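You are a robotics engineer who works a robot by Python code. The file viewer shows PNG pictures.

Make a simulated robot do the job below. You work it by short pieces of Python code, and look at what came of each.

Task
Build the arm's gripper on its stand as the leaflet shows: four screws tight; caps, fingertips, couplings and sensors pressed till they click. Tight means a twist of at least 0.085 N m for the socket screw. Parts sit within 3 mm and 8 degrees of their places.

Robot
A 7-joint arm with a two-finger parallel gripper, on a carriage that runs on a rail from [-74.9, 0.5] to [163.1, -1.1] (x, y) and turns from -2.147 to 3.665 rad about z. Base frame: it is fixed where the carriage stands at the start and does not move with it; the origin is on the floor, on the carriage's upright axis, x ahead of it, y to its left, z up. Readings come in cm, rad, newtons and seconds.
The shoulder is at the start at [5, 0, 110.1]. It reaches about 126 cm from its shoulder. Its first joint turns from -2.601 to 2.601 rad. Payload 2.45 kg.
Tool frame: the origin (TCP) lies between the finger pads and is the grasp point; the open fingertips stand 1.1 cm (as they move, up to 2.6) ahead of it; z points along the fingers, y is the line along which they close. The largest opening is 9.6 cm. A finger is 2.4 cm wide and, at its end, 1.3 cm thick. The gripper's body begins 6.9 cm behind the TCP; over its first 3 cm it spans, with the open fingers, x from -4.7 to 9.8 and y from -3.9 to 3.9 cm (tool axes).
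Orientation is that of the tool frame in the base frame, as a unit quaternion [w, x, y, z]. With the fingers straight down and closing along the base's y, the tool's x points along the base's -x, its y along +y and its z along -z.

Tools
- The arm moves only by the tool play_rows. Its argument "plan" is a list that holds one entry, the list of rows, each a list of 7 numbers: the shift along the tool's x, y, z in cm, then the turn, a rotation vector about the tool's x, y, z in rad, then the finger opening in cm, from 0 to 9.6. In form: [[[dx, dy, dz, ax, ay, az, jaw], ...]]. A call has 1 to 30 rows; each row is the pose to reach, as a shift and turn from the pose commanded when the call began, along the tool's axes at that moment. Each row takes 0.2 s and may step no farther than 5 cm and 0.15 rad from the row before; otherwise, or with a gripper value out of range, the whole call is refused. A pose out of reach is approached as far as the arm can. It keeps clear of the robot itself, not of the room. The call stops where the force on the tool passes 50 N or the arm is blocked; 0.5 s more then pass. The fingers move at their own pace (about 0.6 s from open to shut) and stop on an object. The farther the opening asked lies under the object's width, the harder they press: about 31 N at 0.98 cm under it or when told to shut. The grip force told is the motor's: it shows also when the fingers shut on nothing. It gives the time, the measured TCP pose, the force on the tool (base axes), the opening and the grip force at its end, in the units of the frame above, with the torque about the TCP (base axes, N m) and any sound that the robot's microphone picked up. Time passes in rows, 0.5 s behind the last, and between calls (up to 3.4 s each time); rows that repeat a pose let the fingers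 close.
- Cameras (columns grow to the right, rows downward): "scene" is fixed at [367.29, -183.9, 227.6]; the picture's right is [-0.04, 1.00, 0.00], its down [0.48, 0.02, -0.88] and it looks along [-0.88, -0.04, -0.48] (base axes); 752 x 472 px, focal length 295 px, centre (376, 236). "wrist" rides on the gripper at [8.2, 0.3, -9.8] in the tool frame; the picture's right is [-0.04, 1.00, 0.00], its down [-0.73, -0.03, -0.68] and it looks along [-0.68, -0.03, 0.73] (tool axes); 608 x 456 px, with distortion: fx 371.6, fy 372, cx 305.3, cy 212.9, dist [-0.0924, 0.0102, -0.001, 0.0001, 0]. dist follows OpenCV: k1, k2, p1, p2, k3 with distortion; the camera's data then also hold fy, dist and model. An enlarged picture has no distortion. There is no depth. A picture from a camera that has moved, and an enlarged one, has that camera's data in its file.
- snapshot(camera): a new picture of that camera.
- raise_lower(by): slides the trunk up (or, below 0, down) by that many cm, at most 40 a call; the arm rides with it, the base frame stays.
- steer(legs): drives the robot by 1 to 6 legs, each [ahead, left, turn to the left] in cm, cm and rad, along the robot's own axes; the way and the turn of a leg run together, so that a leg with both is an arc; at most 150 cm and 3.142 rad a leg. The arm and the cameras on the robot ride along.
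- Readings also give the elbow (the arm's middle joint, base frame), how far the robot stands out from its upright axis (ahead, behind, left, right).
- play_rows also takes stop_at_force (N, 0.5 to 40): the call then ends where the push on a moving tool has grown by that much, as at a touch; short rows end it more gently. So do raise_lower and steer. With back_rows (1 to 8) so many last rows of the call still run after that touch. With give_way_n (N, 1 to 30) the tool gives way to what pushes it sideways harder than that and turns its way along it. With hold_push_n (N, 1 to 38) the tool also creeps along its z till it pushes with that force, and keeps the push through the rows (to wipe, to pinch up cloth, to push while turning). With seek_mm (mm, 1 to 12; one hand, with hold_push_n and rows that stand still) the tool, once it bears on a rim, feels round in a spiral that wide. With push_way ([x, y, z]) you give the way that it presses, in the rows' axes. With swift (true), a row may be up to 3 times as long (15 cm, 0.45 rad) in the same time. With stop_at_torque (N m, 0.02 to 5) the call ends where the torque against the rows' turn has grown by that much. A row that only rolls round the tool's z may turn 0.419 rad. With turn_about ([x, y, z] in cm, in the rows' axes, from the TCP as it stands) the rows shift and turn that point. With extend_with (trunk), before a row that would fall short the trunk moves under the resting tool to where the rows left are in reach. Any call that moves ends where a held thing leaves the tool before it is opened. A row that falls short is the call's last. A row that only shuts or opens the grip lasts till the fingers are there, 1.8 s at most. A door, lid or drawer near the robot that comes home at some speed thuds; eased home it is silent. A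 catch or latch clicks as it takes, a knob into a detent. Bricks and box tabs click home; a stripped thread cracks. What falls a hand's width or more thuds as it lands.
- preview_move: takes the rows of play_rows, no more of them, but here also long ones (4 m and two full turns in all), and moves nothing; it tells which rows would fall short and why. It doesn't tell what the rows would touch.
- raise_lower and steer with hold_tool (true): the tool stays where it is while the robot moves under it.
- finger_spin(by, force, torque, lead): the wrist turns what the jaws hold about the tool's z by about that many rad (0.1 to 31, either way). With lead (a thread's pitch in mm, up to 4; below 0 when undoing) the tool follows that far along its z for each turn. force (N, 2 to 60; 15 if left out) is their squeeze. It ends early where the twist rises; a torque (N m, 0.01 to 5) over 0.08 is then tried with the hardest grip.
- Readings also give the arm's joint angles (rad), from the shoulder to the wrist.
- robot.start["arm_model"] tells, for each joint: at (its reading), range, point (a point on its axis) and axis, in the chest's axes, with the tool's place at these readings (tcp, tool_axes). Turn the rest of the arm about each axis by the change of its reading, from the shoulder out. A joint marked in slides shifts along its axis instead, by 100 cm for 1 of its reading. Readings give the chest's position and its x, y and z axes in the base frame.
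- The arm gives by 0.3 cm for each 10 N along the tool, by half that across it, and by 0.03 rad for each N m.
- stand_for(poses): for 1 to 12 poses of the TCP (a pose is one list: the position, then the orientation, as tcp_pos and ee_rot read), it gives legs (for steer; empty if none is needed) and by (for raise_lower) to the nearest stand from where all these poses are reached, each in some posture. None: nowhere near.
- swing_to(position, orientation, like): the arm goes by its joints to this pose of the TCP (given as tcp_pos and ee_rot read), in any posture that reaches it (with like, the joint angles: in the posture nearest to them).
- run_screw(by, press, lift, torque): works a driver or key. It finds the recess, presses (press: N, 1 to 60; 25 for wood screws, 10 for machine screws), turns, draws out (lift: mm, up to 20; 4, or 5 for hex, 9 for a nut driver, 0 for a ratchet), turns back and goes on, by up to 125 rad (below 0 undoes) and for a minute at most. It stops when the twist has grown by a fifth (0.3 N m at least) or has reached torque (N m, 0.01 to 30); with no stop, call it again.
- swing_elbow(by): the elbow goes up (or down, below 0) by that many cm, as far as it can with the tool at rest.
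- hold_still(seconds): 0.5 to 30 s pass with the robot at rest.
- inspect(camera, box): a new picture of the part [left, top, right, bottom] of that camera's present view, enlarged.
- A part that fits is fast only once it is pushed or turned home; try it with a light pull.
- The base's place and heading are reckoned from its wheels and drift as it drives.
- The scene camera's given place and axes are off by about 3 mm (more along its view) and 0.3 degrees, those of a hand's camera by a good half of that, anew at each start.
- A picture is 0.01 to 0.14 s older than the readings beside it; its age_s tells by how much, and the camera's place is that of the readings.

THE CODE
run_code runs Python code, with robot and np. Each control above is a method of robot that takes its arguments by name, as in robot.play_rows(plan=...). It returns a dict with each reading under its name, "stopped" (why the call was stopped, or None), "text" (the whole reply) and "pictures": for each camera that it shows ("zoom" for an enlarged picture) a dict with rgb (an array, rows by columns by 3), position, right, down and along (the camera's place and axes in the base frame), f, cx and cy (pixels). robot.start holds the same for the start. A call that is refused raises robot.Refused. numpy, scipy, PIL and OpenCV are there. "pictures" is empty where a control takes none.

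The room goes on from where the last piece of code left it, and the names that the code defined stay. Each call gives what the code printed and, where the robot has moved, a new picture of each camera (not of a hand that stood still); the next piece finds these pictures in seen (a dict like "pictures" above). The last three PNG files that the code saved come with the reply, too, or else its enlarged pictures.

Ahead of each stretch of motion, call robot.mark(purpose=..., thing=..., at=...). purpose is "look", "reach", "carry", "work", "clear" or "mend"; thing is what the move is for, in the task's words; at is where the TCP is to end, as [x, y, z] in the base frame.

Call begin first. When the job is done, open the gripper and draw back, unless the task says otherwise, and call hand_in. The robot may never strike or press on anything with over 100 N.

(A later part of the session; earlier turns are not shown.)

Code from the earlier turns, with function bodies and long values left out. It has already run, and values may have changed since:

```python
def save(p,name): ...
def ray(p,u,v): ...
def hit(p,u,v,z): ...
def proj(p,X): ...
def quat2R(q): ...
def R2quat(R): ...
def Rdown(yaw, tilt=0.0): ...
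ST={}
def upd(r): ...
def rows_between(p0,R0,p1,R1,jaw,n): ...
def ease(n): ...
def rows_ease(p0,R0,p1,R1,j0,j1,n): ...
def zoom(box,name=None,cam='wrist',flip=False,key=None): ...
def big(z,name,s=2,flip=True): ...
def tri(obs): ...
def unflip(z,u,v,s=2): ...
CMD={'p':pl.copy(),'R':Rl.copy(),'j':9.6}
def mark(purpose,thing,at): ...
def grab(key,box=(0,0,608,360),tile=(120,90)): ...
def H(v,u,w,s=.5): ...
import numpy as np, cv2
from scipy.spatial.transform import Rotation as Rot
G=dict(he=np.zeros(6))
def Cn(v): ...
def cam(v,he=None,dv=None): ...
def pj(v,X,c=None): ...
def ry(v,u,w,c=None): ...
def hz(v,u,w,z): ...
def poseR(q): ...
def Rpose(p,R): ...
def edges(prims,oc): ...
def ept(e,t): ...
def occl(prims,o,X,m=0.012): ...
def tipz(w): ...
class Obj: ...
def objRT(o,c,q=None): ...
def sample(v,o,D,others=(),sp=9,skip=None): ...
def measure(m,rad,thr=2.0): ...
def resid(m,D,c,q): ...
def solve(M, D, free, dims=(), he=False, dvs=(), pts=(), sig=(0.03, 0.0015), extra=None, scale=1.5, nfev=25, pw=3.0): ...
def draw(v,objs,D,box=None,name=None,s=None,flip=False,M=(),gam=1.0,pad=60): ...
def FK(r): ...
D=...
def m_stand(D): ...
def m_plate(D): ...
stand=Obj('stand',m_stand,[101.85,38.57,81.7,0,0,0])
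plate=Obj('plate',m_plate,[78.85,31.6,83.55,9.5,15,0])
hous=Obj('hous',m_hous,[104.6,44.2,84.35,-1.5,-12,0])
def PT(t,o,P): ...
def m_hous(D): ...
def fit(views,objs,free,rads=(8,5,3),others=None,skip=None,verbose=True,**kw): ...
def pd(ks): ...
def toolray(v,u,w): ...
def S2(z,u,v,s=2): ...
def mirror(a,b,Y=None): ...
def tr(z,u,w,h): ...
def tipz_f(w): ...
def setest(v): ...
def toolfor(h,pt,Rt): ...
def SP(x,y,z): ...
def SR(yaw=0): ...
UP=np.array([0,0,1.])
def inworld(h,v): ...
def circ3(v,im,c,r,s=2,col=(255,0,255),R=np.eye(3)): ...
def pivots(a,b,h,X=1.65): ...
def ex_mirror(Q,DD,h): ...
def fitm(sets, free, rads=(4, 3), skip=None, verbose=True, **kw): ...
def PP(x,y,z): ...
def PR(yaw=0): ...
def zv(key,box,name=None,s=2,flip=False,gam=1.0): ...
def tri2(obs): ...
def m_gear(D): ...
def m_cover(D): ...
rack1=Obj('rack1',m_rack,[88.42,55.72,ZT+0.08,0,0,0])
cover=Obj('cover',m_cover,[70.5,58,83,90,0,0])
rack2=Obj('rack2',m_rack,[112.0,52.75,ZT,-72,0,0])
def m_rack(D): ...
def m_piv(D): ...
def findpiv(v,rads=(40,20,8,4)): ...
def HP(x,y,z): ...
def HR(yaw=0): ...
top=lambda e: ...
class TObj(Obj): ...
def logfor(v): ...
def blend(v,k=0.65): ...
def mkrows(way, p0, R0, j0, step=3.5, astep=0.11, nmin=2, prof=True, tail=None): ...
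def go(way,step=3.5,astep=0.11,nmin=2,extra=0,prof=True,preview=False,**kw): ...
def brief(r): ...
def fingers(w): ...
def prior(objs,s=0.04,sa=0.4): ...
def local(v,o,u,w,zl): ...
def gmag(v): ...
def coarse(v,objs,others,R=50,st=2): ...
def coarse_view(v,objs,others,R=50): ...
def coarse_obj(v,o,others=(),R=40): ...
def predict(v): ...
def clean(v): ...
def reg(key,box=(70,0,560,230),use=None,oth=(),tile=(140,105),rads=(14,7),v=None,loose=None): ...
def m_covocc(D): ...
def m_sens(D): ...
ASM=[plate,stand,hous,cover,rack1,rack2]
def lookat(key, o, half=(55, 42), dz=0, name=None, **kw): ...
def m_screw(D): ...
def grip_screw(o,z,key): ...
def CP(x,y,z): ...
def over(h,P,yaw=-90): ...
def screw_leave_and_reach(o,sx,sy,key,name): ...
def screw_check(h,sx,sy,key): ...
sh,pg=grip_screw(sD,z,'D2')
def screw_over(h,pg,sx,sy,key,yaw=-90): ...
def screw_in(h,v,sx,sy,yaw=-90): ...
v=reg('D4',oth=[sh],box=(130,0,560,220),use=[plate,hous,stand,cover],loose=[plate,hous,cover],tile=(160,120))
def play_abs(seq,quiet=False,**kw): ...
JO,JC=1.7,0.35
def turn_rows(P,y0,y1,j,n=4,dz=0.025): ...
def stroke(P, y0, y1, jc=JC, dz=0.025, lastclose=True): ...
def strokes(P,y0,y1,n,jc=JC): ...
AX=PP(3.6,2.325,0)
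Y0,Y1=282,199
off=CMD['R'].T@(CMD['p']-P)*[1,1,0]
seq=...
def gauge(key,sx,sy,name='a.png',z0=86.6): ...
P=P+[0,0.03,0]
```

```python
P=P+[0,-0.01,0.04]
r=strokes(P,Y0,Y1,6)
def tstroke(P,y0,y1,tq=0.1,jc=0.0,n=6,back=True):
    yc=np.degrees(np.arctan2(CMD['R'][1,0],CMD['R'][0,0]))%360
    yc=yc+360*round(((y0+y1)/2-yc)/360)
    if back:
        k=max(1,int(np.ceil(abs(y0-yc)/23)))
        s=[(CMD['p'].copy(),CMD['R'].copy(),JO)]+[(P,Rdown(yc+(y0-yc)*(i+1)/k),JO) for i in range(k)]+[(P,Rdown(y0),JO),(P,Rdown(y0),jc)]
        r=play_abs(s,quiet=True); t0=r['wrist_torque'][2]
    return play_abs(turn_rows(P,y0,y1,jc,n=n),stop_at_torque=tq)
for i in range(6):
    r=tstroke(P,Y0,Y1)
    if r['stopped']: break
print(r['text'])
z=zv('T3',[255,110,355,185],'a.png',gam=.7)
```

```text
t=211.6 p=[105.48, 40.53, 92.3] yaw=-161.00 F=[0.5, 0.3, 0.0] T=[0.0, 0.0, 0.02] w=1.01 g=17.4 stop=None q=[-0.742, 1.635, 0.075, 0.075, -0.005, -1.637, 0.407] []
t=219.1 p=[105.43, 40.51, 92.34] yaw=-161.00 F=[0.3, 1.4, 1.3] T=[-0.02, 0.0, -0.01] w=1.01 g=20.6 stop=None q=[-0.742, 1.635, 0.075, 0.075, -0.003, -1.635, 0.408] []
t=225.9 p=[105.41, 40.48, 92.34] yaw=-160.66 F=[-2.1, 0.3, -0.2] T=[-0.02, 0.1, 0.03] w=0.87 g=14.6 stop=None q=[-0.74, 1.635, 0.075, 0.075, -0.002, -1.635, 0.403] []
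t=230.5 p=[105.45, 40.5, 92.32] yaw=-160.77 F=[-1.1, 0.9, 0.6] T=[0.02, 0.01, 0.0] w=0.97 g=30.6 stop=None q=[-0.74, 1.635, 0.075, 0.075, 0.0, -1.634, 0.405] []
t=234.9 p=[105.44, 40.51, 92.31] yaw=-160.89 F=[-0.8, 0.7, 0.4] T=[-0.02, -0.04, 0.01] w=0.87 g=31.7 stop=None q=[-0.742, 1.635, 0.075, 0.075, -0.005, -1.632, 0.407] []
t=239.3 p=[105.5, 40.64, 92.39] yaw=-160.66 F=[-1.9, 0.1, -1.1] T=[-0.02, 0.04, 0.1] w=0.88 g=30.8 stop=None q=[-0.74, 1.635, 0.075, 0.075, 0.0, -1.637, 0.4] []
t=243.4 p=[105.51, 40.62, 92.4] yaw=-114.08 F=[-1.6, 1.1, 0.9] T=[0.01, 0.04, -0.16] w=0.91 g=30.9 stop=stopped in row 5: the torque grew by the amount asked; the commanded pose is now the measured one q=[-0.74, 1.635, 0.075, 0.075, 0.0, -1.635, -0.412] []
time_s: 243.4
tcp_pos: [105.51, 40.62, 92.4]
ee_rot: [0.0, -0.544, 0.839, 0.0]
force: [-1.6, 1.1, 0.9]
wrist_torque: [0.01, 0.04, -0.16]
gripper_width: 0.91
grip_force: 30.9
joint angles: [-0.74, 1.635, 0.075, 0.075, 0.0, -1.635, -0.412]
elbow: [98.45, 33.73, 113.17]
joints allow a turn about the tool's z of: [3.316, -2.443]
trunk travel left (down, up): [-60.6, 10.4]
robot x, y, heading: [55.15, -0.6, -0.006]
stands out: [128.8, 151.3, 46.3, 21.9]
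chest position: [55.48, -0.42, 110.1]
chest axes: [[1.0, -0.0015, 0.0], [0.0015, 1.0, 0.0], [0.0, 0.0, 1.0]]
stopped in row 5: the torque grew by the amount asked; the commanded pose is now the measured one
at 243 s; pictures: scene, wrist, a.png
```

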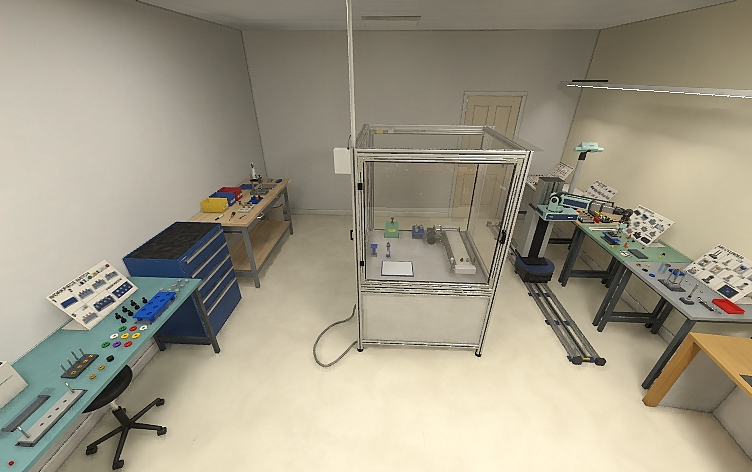

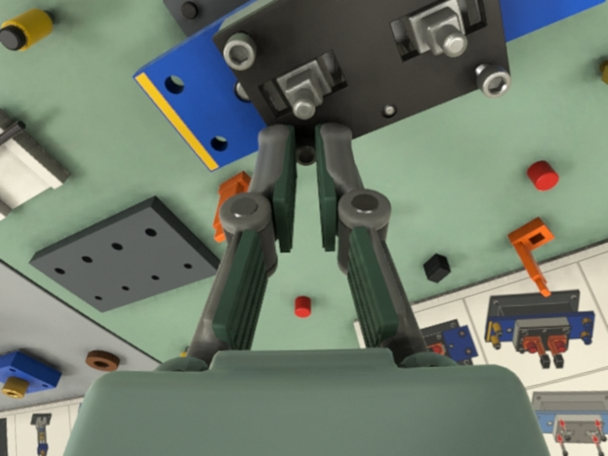

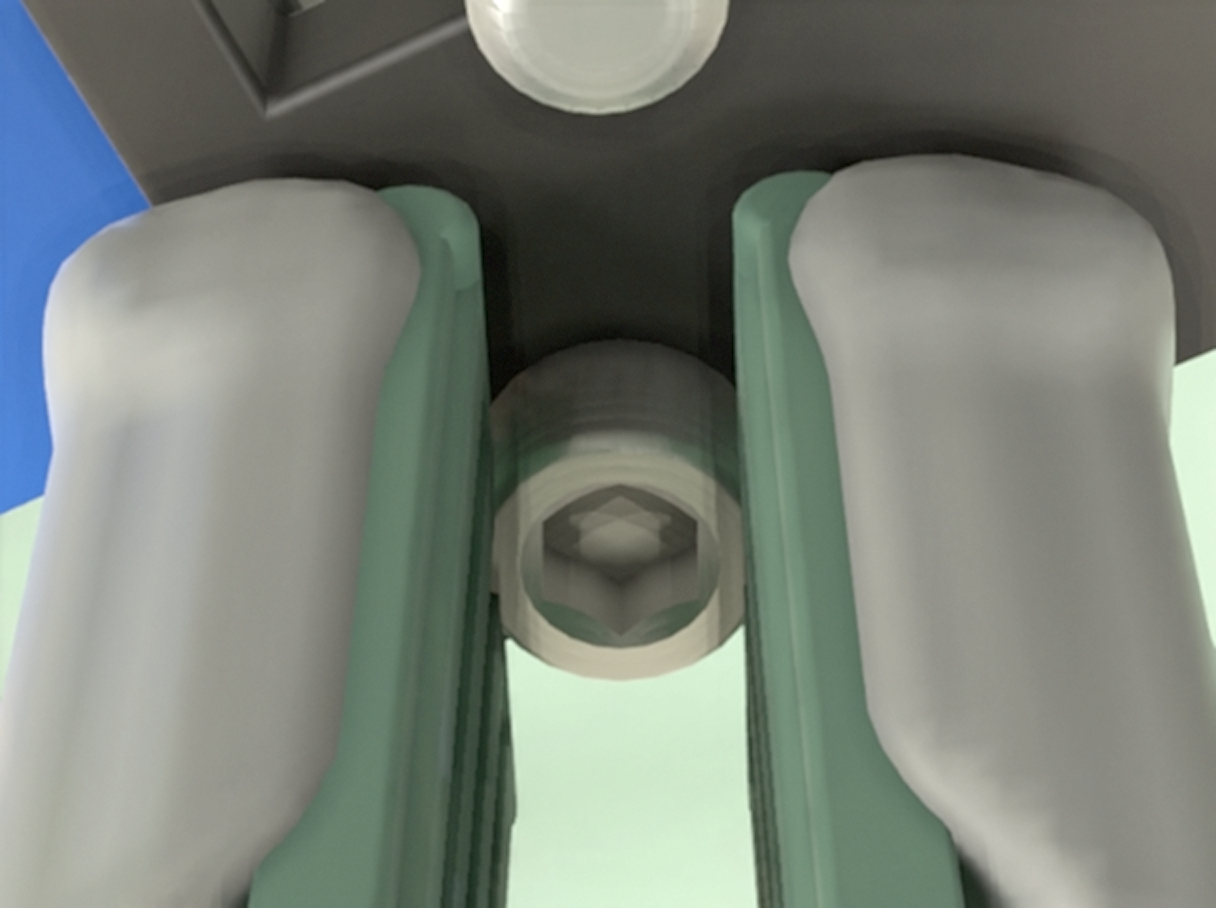

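```python
CMD['p']=P.copy()
r=play_abs(turn_rows(P,246,222,0.0,n=5,dz=0))
z=zv('T4',[255,110,355,185],'a.png',gam=.7)
```

```text
t=245.0 p=[105.51, 40.62, 92.4] yaw=-134.97 F=[-0.3, 0.0, -0.3] T=[-0.03, -0.03, 0.14] w=0.97 g=30.9 stop=None q=[-0.74, 1.635, 0.075, 0.075, -0.002, -1.635, -0.047] []
at 245 s; pictures: scene, wrist, a.png
```

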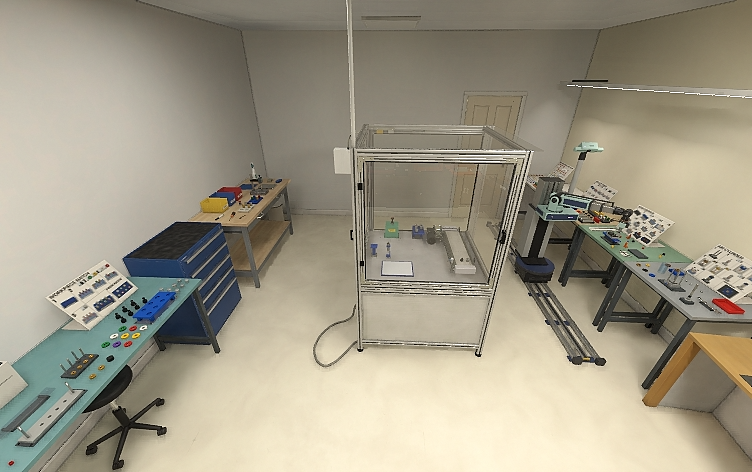

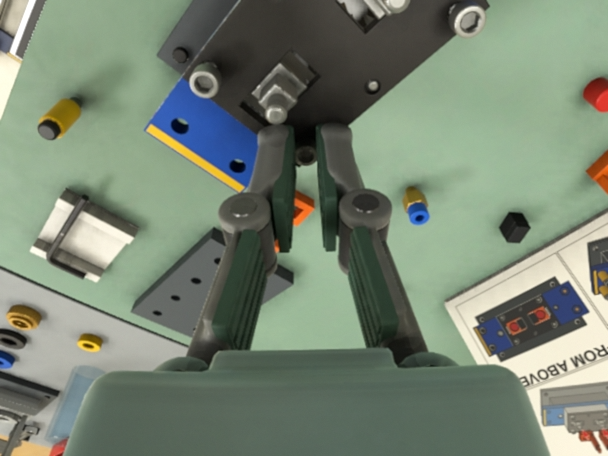

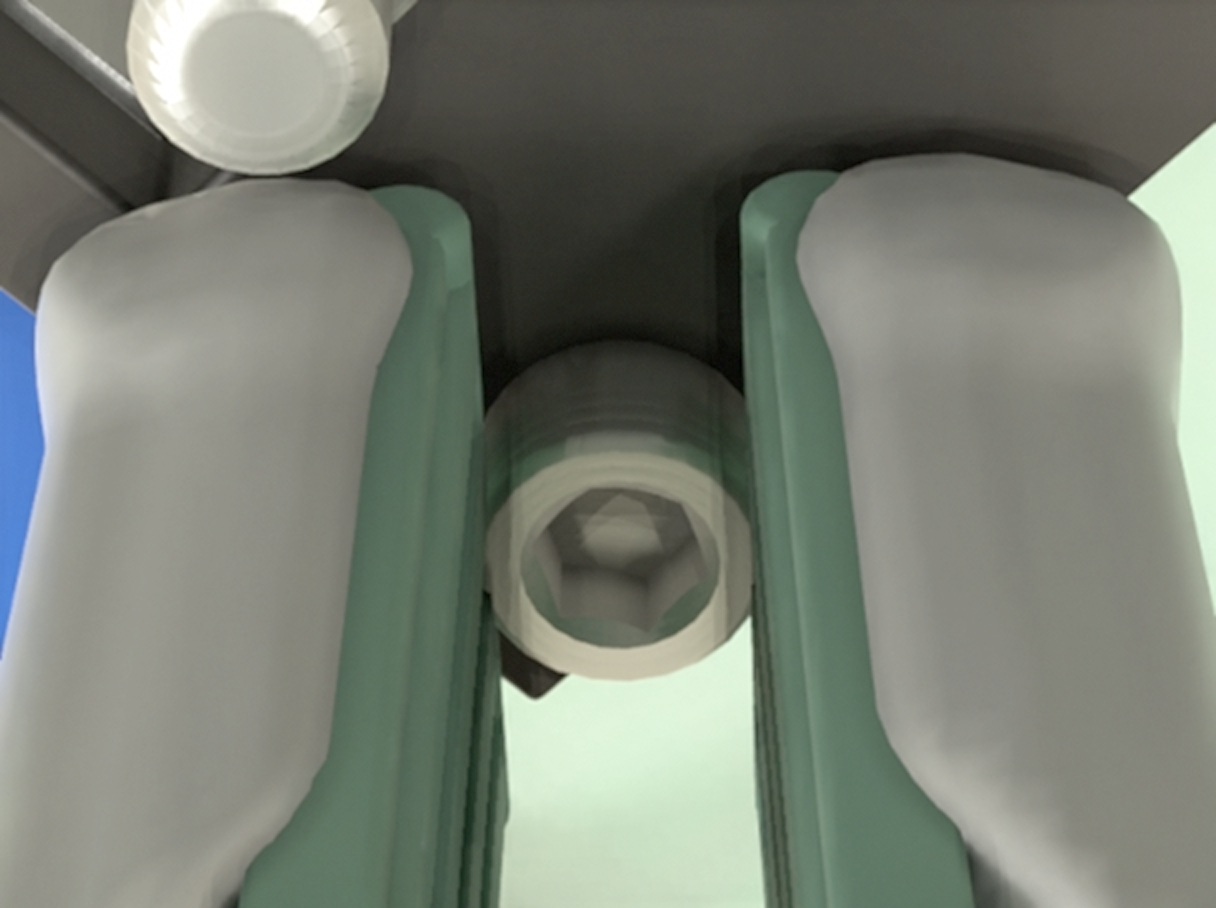

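```python
def to_screw(sx,sy,y0,name,key,w=JO):
    p0=CMD['p'].copy(); R0=Rdown(np.degrees(np.arctan2(ST['R'][1,0],ST['R'][0,0]))); CMD['R']=R0
    mark('clear','screw',p0+UP*2.8)
    go([(p0,R0,w)],nmin=1,extra=1)
    A=PP(sx*3.6,sy*2.325,0); P=np.array([A[0],A[1],92.38])
    mark('reach',name,P)
    go([(p0+UP*2.7,R0,w,1.2),(P+UP*2.7,Rdown(y0),w,1.6),(P+UP*1.3,Rdown(y0),w,0.7),(P,Rdown(y0),w,0.45)],astep=0.115)
    v=reg(key,box=(110,0,500,230),use=[plate,hous,stand,cover],loose=[plate,hous,cover],tile=(160,120))
    z=zv(key,[255,110,355,185])
    A=PP(sx*3.6,sy*2.325,0); s=Obj('s',m_screw,[A[0],A[1],86.78,0,0,0])
    fit([z],[s],{s:[0,1,2]},rads=(12,6,3),others=ASM,extra=lambda Q,DD,h:(Q[s][:2]-A[:2])/0.02,verbose=False)
    c=cam(z); print('gap',s.q[2]+D['ssl']-cover.q[2],'axis-TCP',s.q[:2]-c[2][:2],'TCP',c[2],'cmd',CMD['p'],'rot',Rot.from_matrix(c[3]@CMD['R'].T).as_rotvec())
    draw(z,[s,cover],D,name='a.png',box=(0,0,999,999),gam=.7); return s,z
s,z=to_screw(-1,-1,286,'screw, near left','U0')
```

```text
t=245.9 p=[105.51, 40.61, 92.4] yaw=-135.33 F=[0.5, 0.6, 0.0] T=[0.0, 0.02, 0.0] w=1.64 g=0.1 stop=None q=[-0.74, 1.635, 0.075, 0.075, -0.002, -1.635, -0.04] ['mean force: [0.01, 0.23, -0.04]']
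   read-aim [ 0.0062 -0.147   0.03  ] [ 0.0008 -0.0018 -0.0063]
t=249.7 p=[98.19, 35.98, 92.5] yaw=-74.15 F=[0.6, -0.2, -0.9] T=[-0.01, 0.0, -0.01] w=1.64 g=0.1 stop=None q=[-0.77, 1.648, 0.033, 0.033, -0.003, -1.646, -1.079] []
   read-aim [-0.0909 -0.1427  0.12  ] [-0.0036 -0.0048 -0.0027]
U0 6 tiles (926, 1590, 3) 6.5 s
  coarse (np.float64(1.8687899775848664), -2, 0)
  U0/plate n=121 med=0.23; U0/hous n=172 med=0.38; U0/stand n=106 med=0.42; U0/cover n=298 med=0.34
plate [101.8817  38.4387  86.8026  -0.6448   0.       0.    ]
hous [101.8875  38.4139  88.8121  -0.6401   0.       0.    ]
cover [101.8984  38.4102  89.39    -1.2202   0.       0.    ]
  dv [ 0.0028  0.1061 -0.0868  0.0007 -0.0019  0.0013] tcp [98.2022 36.0725 92.5102] vis-read [0.0122 0.0925 0.0102]
gap 0.5392399737445857 axis-TCP [0.045  0.0755] TCP [98.2022 36.0725 92.5102] cmd [98.2809 36.1227 92.38  ] rot [ 0.0002 -0.0063 -0.0022]
at 250 s; pictures: scene, wrist, a.png
```

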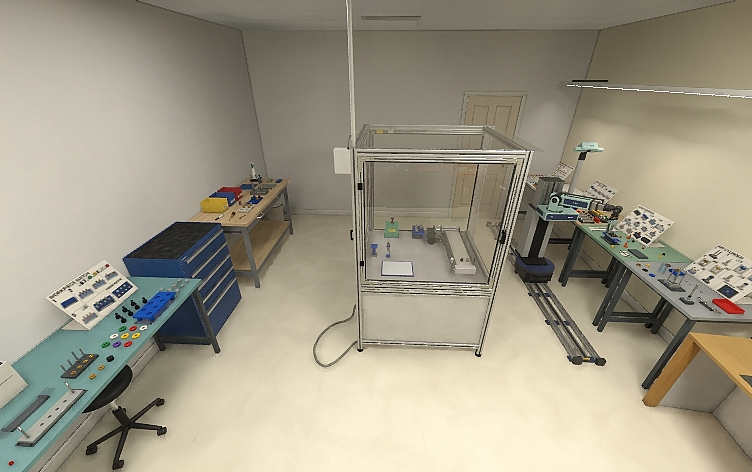

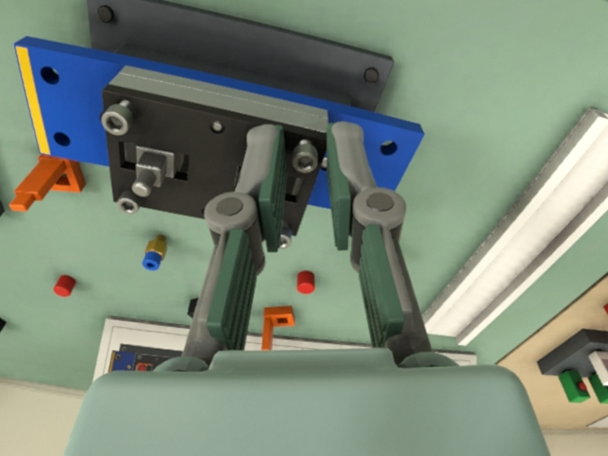

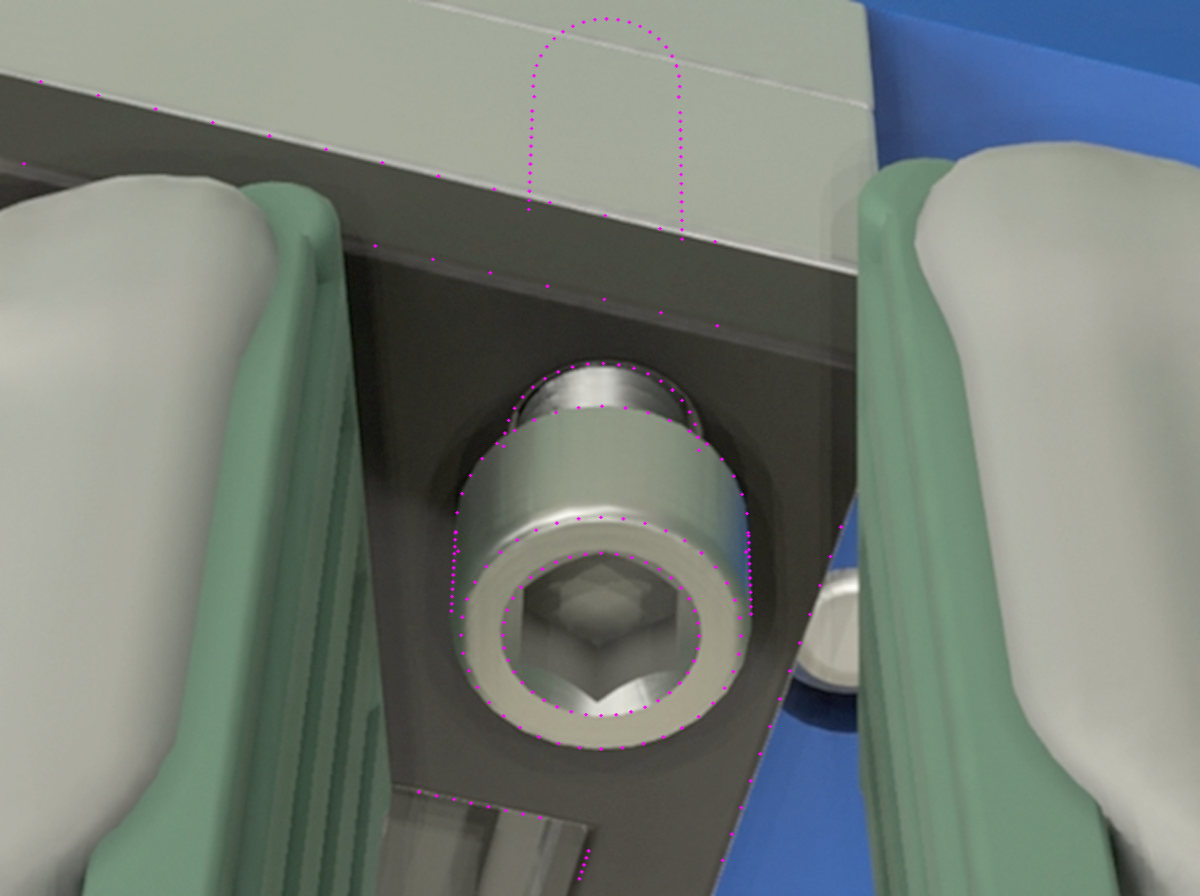

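```python
import inspect as _i
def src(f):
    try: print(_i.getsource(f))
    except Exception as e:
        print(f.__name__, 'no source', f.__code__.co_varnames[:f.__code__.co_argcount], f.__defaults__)
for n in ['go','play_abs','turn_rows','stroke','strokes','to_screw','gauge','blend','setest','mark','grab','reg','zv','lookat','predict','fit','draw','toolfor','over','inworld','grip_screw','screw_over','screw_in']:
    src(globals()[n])
print(CMD, ST.keys() if hasattr(ST,'keys') else ST)
print(s,z if not hasattr(z,'keys') else z.keys())
```

```text
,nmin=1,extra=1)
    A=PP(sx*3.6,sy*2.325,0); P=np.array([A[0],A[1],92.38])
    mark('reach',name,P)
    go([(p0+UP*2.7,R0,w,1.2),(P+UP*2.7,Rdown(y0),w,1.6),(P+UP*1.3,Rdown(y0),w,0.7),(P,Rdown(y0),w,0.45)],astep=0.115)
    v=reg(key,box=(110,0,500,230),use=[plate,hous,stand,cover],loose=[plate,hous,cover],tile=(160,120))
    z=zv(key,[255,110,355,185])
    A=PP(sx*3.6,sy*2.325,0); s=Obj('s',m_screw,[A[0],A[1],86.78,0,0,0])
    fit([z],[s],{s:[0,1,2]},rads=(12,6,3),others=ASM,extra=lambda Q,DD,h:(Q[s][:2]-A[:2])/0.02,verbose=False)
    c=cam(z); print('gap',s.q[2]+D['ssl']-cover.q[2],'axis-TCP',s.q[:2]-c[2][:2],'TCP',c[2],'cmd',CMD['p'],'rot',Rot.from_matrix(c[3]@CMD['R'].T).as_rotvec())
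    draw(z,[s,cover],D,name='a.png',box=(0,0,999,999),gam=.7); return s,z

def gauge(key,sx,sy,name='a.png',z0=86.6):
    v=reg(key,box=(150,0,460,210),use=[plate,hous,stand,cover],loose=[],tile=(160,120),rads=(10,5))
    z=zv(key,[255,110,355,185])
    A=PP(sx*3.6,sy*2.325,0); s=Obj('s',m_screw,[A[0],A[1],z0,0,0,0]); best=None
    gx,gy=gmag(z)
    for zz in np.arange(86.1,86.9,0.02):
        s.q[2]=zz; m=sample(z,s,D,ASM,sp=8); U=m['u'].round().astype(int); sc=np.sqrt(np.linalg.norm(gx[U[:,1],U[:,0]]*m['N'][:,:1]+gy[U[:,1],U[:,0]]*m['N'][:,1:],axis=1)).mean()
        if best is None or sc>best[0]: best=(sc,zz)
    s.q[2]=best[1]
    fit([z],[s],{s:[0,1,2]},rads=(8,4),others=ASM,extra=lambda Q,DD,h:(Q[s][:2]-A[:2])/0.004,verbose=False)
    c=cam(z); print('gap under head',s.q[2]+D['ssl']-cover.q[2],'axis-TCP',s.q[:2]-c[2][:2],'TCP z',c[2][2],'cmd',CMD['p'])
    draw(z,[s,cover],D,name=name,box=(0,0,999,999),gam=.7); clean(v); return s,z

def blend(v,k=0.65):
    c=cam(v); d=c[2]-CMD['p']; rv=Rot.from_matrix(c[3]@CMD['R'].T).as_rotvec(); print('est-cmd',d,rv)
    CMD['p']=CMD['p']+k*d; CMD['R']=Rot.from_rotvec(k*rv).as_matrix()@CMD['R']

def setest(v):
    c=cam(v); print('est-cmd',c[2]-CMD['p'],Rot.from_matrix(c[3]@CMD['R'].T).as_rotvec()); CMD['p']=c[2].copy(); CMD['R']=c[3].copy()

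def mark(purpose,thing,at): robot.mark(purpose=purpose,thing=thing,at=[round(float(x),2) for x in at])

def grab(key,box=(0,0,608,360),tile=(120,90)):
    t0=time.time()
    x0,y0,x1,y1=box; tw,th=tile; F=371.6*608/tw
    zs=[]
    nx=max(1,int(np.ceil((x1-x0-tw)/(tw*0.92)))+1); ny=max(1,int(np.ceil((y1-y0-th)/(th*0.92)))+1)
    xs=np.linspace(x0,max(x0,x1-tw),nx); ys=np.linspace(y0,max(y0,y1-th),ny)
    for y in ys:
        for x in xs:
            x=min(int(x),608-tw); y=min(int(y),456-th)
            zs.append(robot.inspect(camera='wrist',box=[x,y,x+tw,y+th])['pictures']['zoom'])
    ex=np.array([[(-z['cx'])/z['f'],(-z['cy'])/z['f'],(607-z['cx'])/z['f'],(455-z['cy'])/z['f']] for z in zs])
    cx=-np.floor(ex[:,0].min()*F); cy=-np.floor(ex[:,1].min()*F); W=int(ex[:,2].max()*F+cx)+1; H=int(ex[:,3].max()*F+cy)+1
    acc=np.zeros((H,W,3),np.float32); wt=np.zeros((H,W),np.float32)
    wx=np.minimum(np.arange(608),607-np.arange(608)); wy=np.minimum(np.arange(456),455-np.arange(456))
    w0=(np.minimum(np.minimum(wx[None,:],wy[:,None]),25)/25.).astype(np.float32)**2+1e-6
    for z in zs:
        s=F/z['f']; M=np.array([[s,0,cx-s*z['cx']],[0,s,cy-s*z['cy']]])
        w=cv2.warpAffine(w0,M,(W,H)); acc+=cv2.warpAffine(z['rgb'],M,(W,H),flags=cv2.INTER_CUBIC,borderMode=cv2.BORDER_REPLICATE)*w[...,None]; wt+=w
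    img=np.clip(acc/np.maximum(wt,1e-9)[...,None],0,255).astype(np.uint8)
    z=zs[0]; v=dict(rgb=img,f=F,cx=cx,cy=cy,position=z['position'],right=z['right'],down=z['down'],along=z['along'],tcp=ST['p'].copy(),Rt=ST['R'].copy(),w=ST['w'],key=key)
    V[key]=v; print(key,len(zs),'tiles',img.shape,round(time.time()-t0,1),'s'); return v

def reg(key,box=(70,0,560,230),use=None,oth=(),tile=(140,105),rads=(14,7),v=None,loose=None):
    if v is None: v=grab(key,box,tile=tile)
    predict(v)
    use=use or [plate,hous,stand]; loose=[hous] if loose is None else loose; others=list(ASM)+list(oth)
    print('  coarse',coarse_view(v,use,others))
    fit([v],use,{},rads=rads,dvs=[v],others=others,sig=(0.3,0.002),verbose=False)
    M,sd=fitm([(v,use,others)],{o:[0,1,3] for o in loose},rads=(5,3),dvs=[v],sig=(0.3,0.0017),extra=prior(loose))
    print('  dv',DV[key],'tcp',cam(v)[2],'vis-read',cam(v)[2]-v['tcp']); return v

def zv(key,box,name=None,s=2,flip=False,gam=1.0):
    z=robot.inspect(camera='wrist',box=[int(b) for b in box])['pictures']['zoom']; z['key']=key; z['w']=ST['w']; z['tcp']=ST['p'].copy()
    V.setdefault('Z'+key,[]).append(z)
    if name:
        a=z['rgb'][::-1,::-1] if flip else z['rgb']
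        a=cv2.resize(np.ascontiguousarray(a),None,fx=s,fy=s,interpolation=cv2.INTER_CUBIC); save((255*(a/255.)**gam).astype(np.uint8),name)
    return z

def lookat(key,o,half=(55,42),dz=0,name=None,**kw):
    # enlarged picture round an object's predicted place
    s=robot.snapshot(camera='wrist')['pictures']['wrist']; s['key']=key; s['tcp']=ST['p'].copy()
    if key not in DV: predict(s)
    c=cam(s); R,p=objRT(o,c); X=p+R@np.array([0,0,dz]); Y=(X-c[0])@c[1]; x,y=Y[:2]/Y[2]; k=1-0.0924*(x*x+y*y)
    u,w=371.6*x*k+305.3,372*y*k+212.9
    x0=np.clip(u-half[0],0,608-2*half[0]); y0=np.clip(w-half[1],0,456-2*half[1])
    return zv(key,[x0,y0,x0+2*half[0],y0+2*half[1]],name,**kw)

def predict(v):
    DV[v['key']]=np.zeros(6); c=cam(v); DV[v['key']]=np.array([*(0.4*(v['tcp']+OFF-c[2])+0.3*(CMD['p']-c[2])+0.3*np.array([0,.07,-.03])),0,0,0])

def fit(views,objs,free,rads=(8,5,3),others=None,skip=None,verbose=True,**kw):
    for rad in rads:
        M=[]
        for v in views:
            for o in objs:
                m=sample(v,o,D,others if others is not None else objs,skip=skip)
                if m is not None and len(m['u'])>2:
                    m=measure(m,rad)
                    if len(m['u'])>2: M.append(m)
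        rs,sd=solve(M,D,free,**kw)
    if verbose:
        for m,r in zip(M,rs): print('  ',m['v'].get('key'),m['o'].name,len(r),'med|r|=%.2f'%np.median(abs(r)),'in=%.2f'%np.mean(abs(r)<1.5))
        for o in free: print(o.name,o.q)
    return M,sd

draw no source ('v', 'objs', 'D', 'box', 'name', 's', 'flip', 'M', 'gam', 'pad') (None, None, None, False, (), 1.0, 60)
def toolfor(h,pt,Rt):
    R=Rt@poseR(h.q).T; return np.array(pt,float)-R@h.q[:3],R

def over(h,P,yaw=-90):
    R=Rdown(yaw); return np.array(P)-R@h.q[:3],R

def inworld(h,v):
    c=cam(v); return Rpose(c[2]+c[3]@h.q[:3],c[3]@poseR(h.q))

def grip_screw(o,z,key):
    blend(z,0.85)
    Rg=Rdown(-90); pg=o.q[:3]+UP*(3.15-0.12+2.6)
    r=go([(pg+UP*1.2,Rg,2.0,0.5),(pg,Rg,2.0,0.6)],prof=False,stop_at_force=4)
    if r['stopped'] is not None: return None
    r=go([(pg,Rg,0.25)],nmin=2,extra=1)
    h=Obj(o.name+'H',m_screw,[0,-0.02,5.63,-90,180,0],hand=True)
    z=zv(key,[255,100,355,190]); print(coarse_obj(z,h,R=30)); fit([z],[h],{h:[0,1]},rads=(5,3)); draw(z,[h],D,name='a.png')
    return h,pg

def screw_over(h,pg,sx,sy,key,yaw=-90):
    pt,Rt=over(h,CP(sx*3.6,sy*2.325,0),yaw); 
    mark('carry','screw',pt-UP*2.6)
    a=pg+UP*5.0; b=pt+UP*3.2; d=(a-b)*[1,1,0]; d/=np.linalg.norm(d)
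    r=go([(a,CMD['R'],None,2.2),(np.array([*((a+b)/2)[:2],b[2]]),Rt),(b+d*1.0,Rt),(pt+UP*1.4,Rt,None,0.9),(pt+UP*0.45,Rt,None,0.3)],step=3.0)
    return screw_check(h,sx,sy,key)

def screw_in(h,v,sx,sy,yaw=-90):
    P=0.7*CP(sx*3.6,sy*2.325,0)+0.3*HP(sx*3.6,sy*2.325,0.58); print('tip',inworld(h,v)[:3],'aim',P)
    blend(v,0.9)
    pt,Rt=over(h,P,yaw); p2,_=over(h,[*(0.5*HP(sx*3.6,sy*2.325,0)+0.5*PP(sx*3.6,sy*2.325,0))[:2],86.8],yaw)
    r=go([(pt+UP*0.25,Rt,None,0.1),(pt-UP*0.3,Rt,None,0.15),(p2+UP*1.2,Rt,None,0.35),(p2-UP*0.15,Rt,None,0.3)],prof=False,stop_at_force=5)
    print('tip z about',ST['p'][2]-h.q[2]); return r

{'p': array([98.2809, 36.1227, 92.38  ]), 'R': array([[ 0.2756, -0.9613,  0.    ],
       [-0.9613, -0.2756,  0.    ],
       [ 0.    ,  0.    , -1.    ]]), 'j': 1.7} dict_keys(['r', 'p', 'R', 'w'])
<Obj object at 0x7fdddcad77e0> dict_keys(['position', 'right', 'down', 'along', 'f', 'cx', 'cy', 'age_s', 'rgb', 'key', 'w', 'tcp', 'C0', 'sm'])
at 250 s; pictures: none, as the robot has not moved
```

```python
blend(z,0.7)
P=np.array([s.q[0],s.q[1],92.36]); print(P,CMD['p'])
mark('work','screw',P)
r=play_abs([(P,Rdown(286),JO),(P,Rdown(286),JC)]+turn_rows(P,286,203,JC))
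print(r['wrist_torque'],r['gripper_width'])
r=strokes(P,286,203,6)
print(r['wrist_torque'],r['gripper_width'])
s1,z1=gauge('U1',-1,-1,z0=86.6)
```

```text
est-cmd [-0.0787 -0.0502  0.1302] [ 0.0002 -0.0063 -0.0022]
[98.2472 36.148  92.36  ] [98.2258 36.0875 92.4711]
t=251.6 p=[98.2, 35.99, 92.23] yaw=-157.27 F=[-0.8, 0.4, -0.4] T=[0.01, -0.03, 0.0] w=0.97 g=17.3 stop=None q=[-0.766, 1.644, 0.033, 0.033, 0.003, -1.646, 0.367] []
[0.01, -0.03, 0.0] 0.97
t=258.9 p=[98.25, 36.01, 92.21] yaw=-157.40 F=[-2.4, -2.1, 2.5] T=[-0.01, 0.02, -0.01] w=0.97 g=21.6 stop=None q=[-0.766, 1.644, 0.033, 0.033, 0.003, -1.646, 0.372] []
t=266.1 p=[98.43, 35.93, 92.21] yaw=-157.16 F=[0.1, 0.0, 0.4] T=[0.02, 0.01, 0.03] w=0.99 g=16.4 stop=None q=[-0.766, 1.642, 0.033, 0.033, 0.003, -1.644, 0.367] []
t=273.2 p=[98.44, 35.94, 92.19] yaw=-157.27 F=[-0.9, 0.1, -0.1] T=[0.05, 0.01, 0.02] w=0.93 g=18.2 stop=None q=[-0.766, 1.642, 0.033, 0.033, 0.002, -1.646, 0.368] []
[0.05, 0.01, 0.02] 0.93
U1 6 tiles (838, 1258, 3) 8.3 s
  coarse (np.float64(2.033302673852251), 0, -2)
  U1/plate n=167 med=0.35; U1/hous n=203 med=0.62; U1/stand n=67 med=0.95; U1/cover n=114 med=0.63
  dv [ 0.1089 -0.0305 -0.0837 -0.0022 -0.0015 -0.0004] tcp [98.299  36.2031 92.1693] vis-read [-0.141   0.2631 -0.0207]
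gap under head 0.36006667009284854 axis-TCP [-0.044  -0.0466] TCP z 92.16934436021036 cmd [98.2472 36.148  92.335 ]
at 273 s; pictures: scene, wrist, a.png
```

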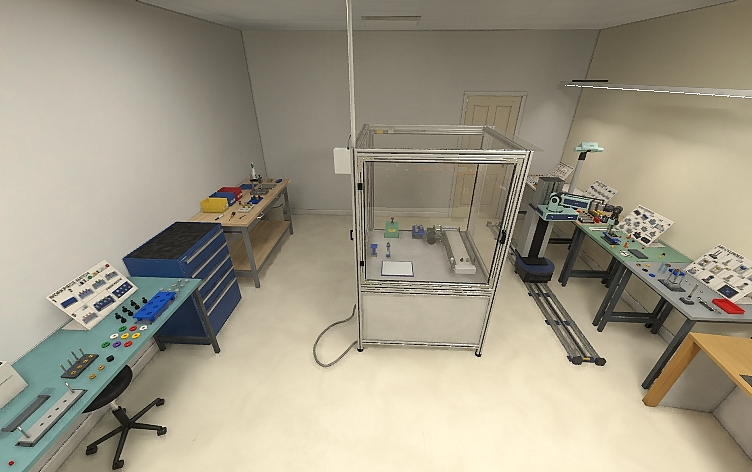

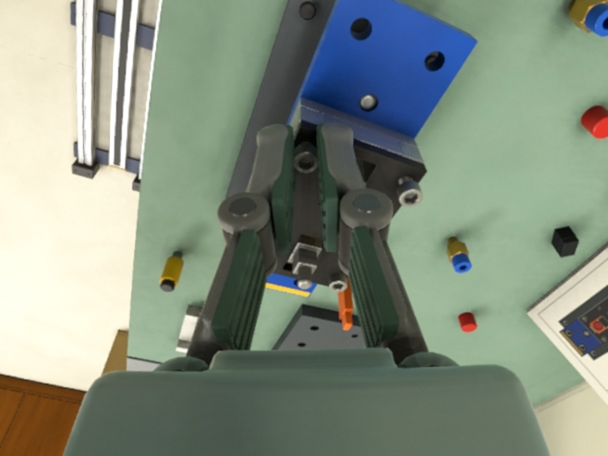

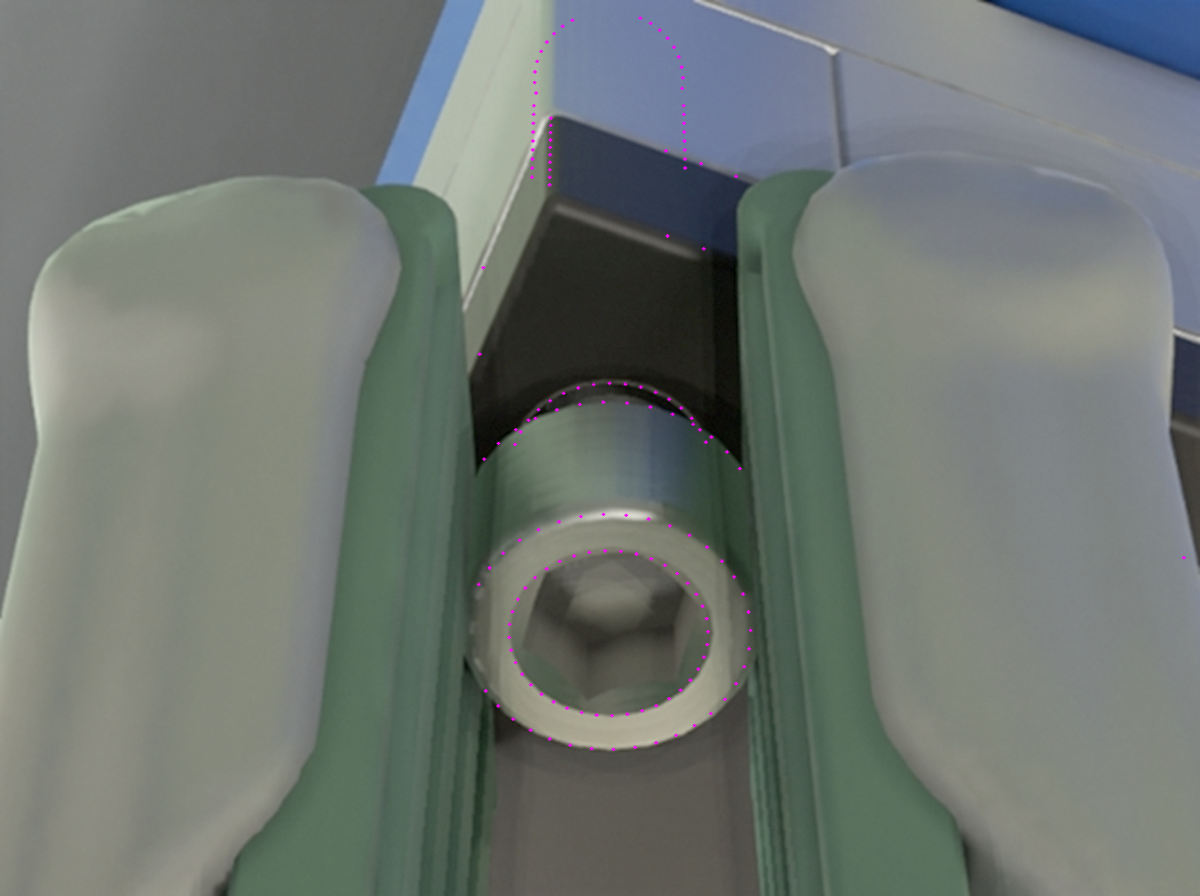

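```python
blend(z1,0.7); CMD['R']=Rdown(203)
P=np.array([s1.q[0],s1.q[1],92.34]); print(P,CMD['p'])
r=strokes(P,286,203,10)
print(r['wrist_torque'],r['gripper_width'])
s1,z1=gauge('U2',-1,-1,z0=86.4)
```

```text
est-cmd [ 0.0517  0.0551 -0.1657] [-0.0027  0.0019 -0.003 ]
[98.255  36.1565 92.34  ] [98.2835 36.1865 92.219 ]
t=279.9 p=[98.26, 36.0, 92.34] yaw=-157.27 F=[-0.1, 0.5, 0.1] T=[0.01, 0.04, 0.0] w=1.03 g=21.4 stop=None q=[-0.766, 1.644, 0.033, 0.033, 0.003, -1.648, 0.368] []
t=287.4 p=[98.32, 35.93, 92.39] yaw=-157.04 F=[0.9, 0.3, 3.1] T=[0.01, 0.0, 0.01] w=0.94 g=21.3 stop=None q=[-0.768, 1.646, 0.033, 0.033, 0.002, -1.646, 0.365] []
t=294.3 p=[98.29, 35.91, 92.34] yaw=-157.16 F=[-0.4, 0.1, -0.5] T=[-0.01, -0.02, 0.01] w=1.03 g=16.6 stop=None q=[-0.768, 1.646, 0.033, 0.033, 0.002, -1.644, 0.367] []
t=301.2 p=[98.3, 35.99, 92.41] yaw=-157.16 F=[-2.7, 0.8, -0.3] T=[-0.01, 0.01, 0.04] w=1.03 g=18.2 stop=None q=[-0.766, 1.644, 0.033, 0.033, 0.002, -1.648, 0.368] []
t=308.3 p=[98.28, 35.93, 92.46] yaw=-157.16 F=[3.4, -0.1, 3.7] T=[0.01, -0.08, 0.02] w=0.88 g=14.7 stop=None q=[-0.766, 1.646, 0.033, 0.033, 0.002, -1.648, 0.368] []
[0.01, -0.08, 0.02] 0.88
U2 6 tiles (838, 1258, 3) 7.7 s
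  coarse (np.float64(2.0443226841331414), -4, -6)
  U2/plate n=167 med=0.35; U2/hous n=211 med=0.60; U2/stand n=64 med=0.99; U2/cover n=109 med=0.49
  dv [-0.0156  0.1428 -0.0875 -0.0015 -0.0012 -0.0013] tcp [98.2962 36.2012 92.3739] vis-read [ 0.0162  0.2712 -0.0861]
gap under head 0.13041713011281786 axis-TCP [-0.0413 -0.0445] TCP z 92.37391363165445 cmd [98.255  36.1565 92.315 ]
at 308 s; pictures: scene, wrist, a.png
```

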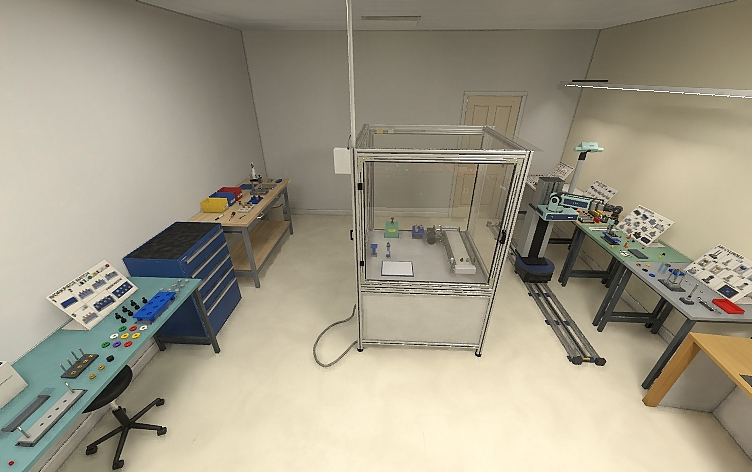

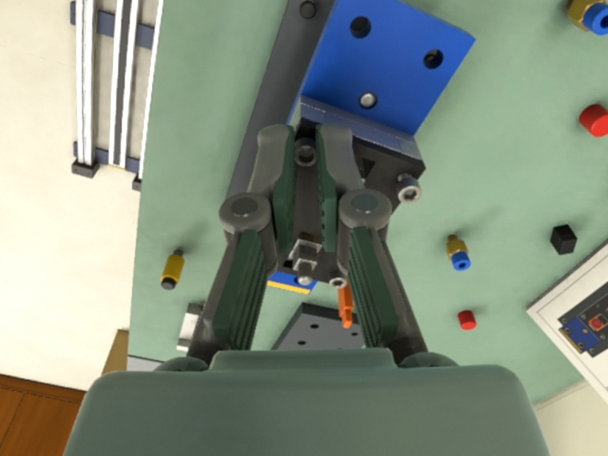

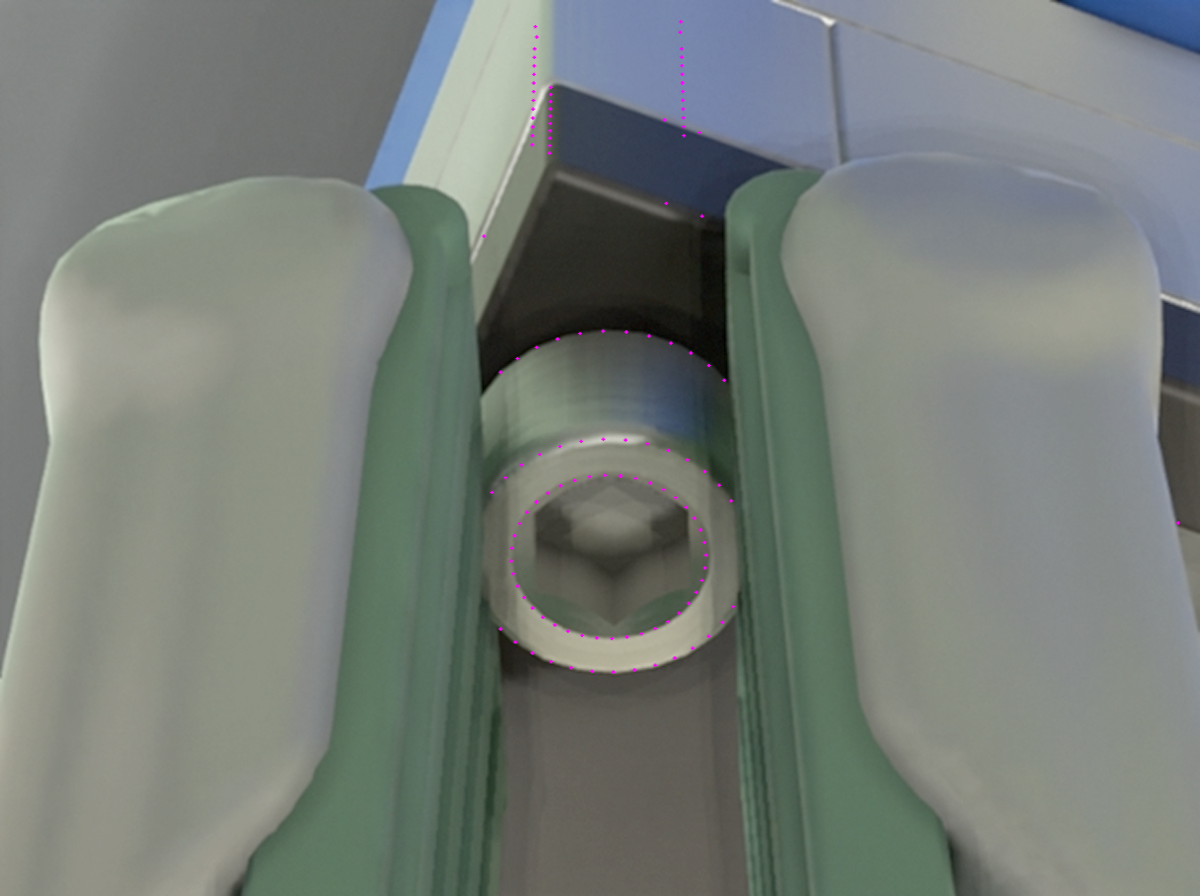

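```python
def finish(P,y0,y1,nmax=4,key='F'):
    for i in range(nmax):
        r=strokes(P,y0,y1,1,jc=0.0)
        T=r['wrist_torque'][2]
        if r['stopped'] or T>0.10: break
    return r
r=strokes(P,286,203,4)
r=finish(P,286,203,3)
s1,z1=gauge('U3',-1,-1,z0=86.3)
h=robot.hold_still(seconds=0.5); upd(h); print(h['text'])
```

```text
t=315.6 p=[98.2, 36.03, 92.39] yaw=-157.16 F=[-0.4, 0.1, -0.8] T=[0.0, 0.0, 0.0] w=0.95 g=14.8 stop=None q=[-0.766, 1.646, 0.033, 0.033, 0.002, -1.648, 0.367] []
t=322.6 p=[98.18, 36.03, 92.41] yaw=-157.04 F=[-0.9, -0.5, 0.0] T=[-0.01, -0.04, 0.01] w=0.99 g=19.8 stop=None q=[-0.766, 1.646, 0.033, 0.033, 0.002, -1.648, 0.367] []
t=326.5 p=[98.16, 36.03, 92.42] yaw=-156.82 F=[0.5, 0.3, 0.0] T=[-0.03, 0.0, 0.09] w=0.97 g=31.0 stop=None q=[-0.768, 1.646, 0.033, 0.033, -0.002, -1.648, 0.363] []
t=330.5 p=[98.25, 36.13, 92.36] yaw=-157.04 F=[-1.1, 1.4, -0.2] T=[0.0, 0.01, -0.02] w=0.88 g=31.1 stop=None q=[-0.768, 1.646, 0.033, 0.033, -0.002, -1.646, 0.367] []
t=334.4 p=[98.24, 36.13, 92.35] yaw=-157.04 F=[-0.5, 0.0, 0.1] T=[0.0, 0.0, -0.05] w=0.88 g=31.0 stop=None q=[-0.768, 1.646, 0.033, 0.033, 0.002, -1.648, 0.367] []
U3 6 tiles (838, 1258, 3) 8.2 s
  coarse (np.float64(2.0431738525258134), 4, 2)
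  U3/plate n=170 med=0.34; U3/hous n=203 med=0.56; U3/stand n=71 med=0.70; U3/cover n=108 med=0.45
  dv [-0.0128  0.1061 -0.0803 -0.0019 -0.0014  0.002 ] tcp [98.2354 36.176  92.3309] vis-read [-0.0046  0.046  -0.0191]
gap under head 0.017860995898502097 axis-TCP [ 0.0197 -0.0196] TCP z 92.33093636939736 cmd [98.255  36.1565 92.315 ]
time_s: 334.9
tcp_pos: [98.24, 36.13, 92.35]
ee_rot: [-0.001, -0.198, 0.98, 0.0]
force: [-0.1, 0.6, 0.2]
mean force: [-0.53, 0.22, -0.12]
wrist_torque: [0.01, -0.03, -0.04]
gripper_width: 0.88
grip_force: 31.1
joint angles: [-0.768, 1.646, 0.033, 0.033, 0.002, -1.648, 0.368]
elbow: [91.12, 29.09, 113.34]
trunk travel left (down, up): [-60.6, 10.4]
robot x, y, heading: [55.15, -0.61, -0.006]
stands out: [128.8, 151.3, 41.7, 21.8]
chest position: [55.48, -0.42, 110.11]
chest axes: [[1.0, -0.0015, 0.0], [0.0015, 1.0, 0.0], [0.0, 0.0, 1.0]]
at 335 s; pictures: scene, wrist, a.png
```

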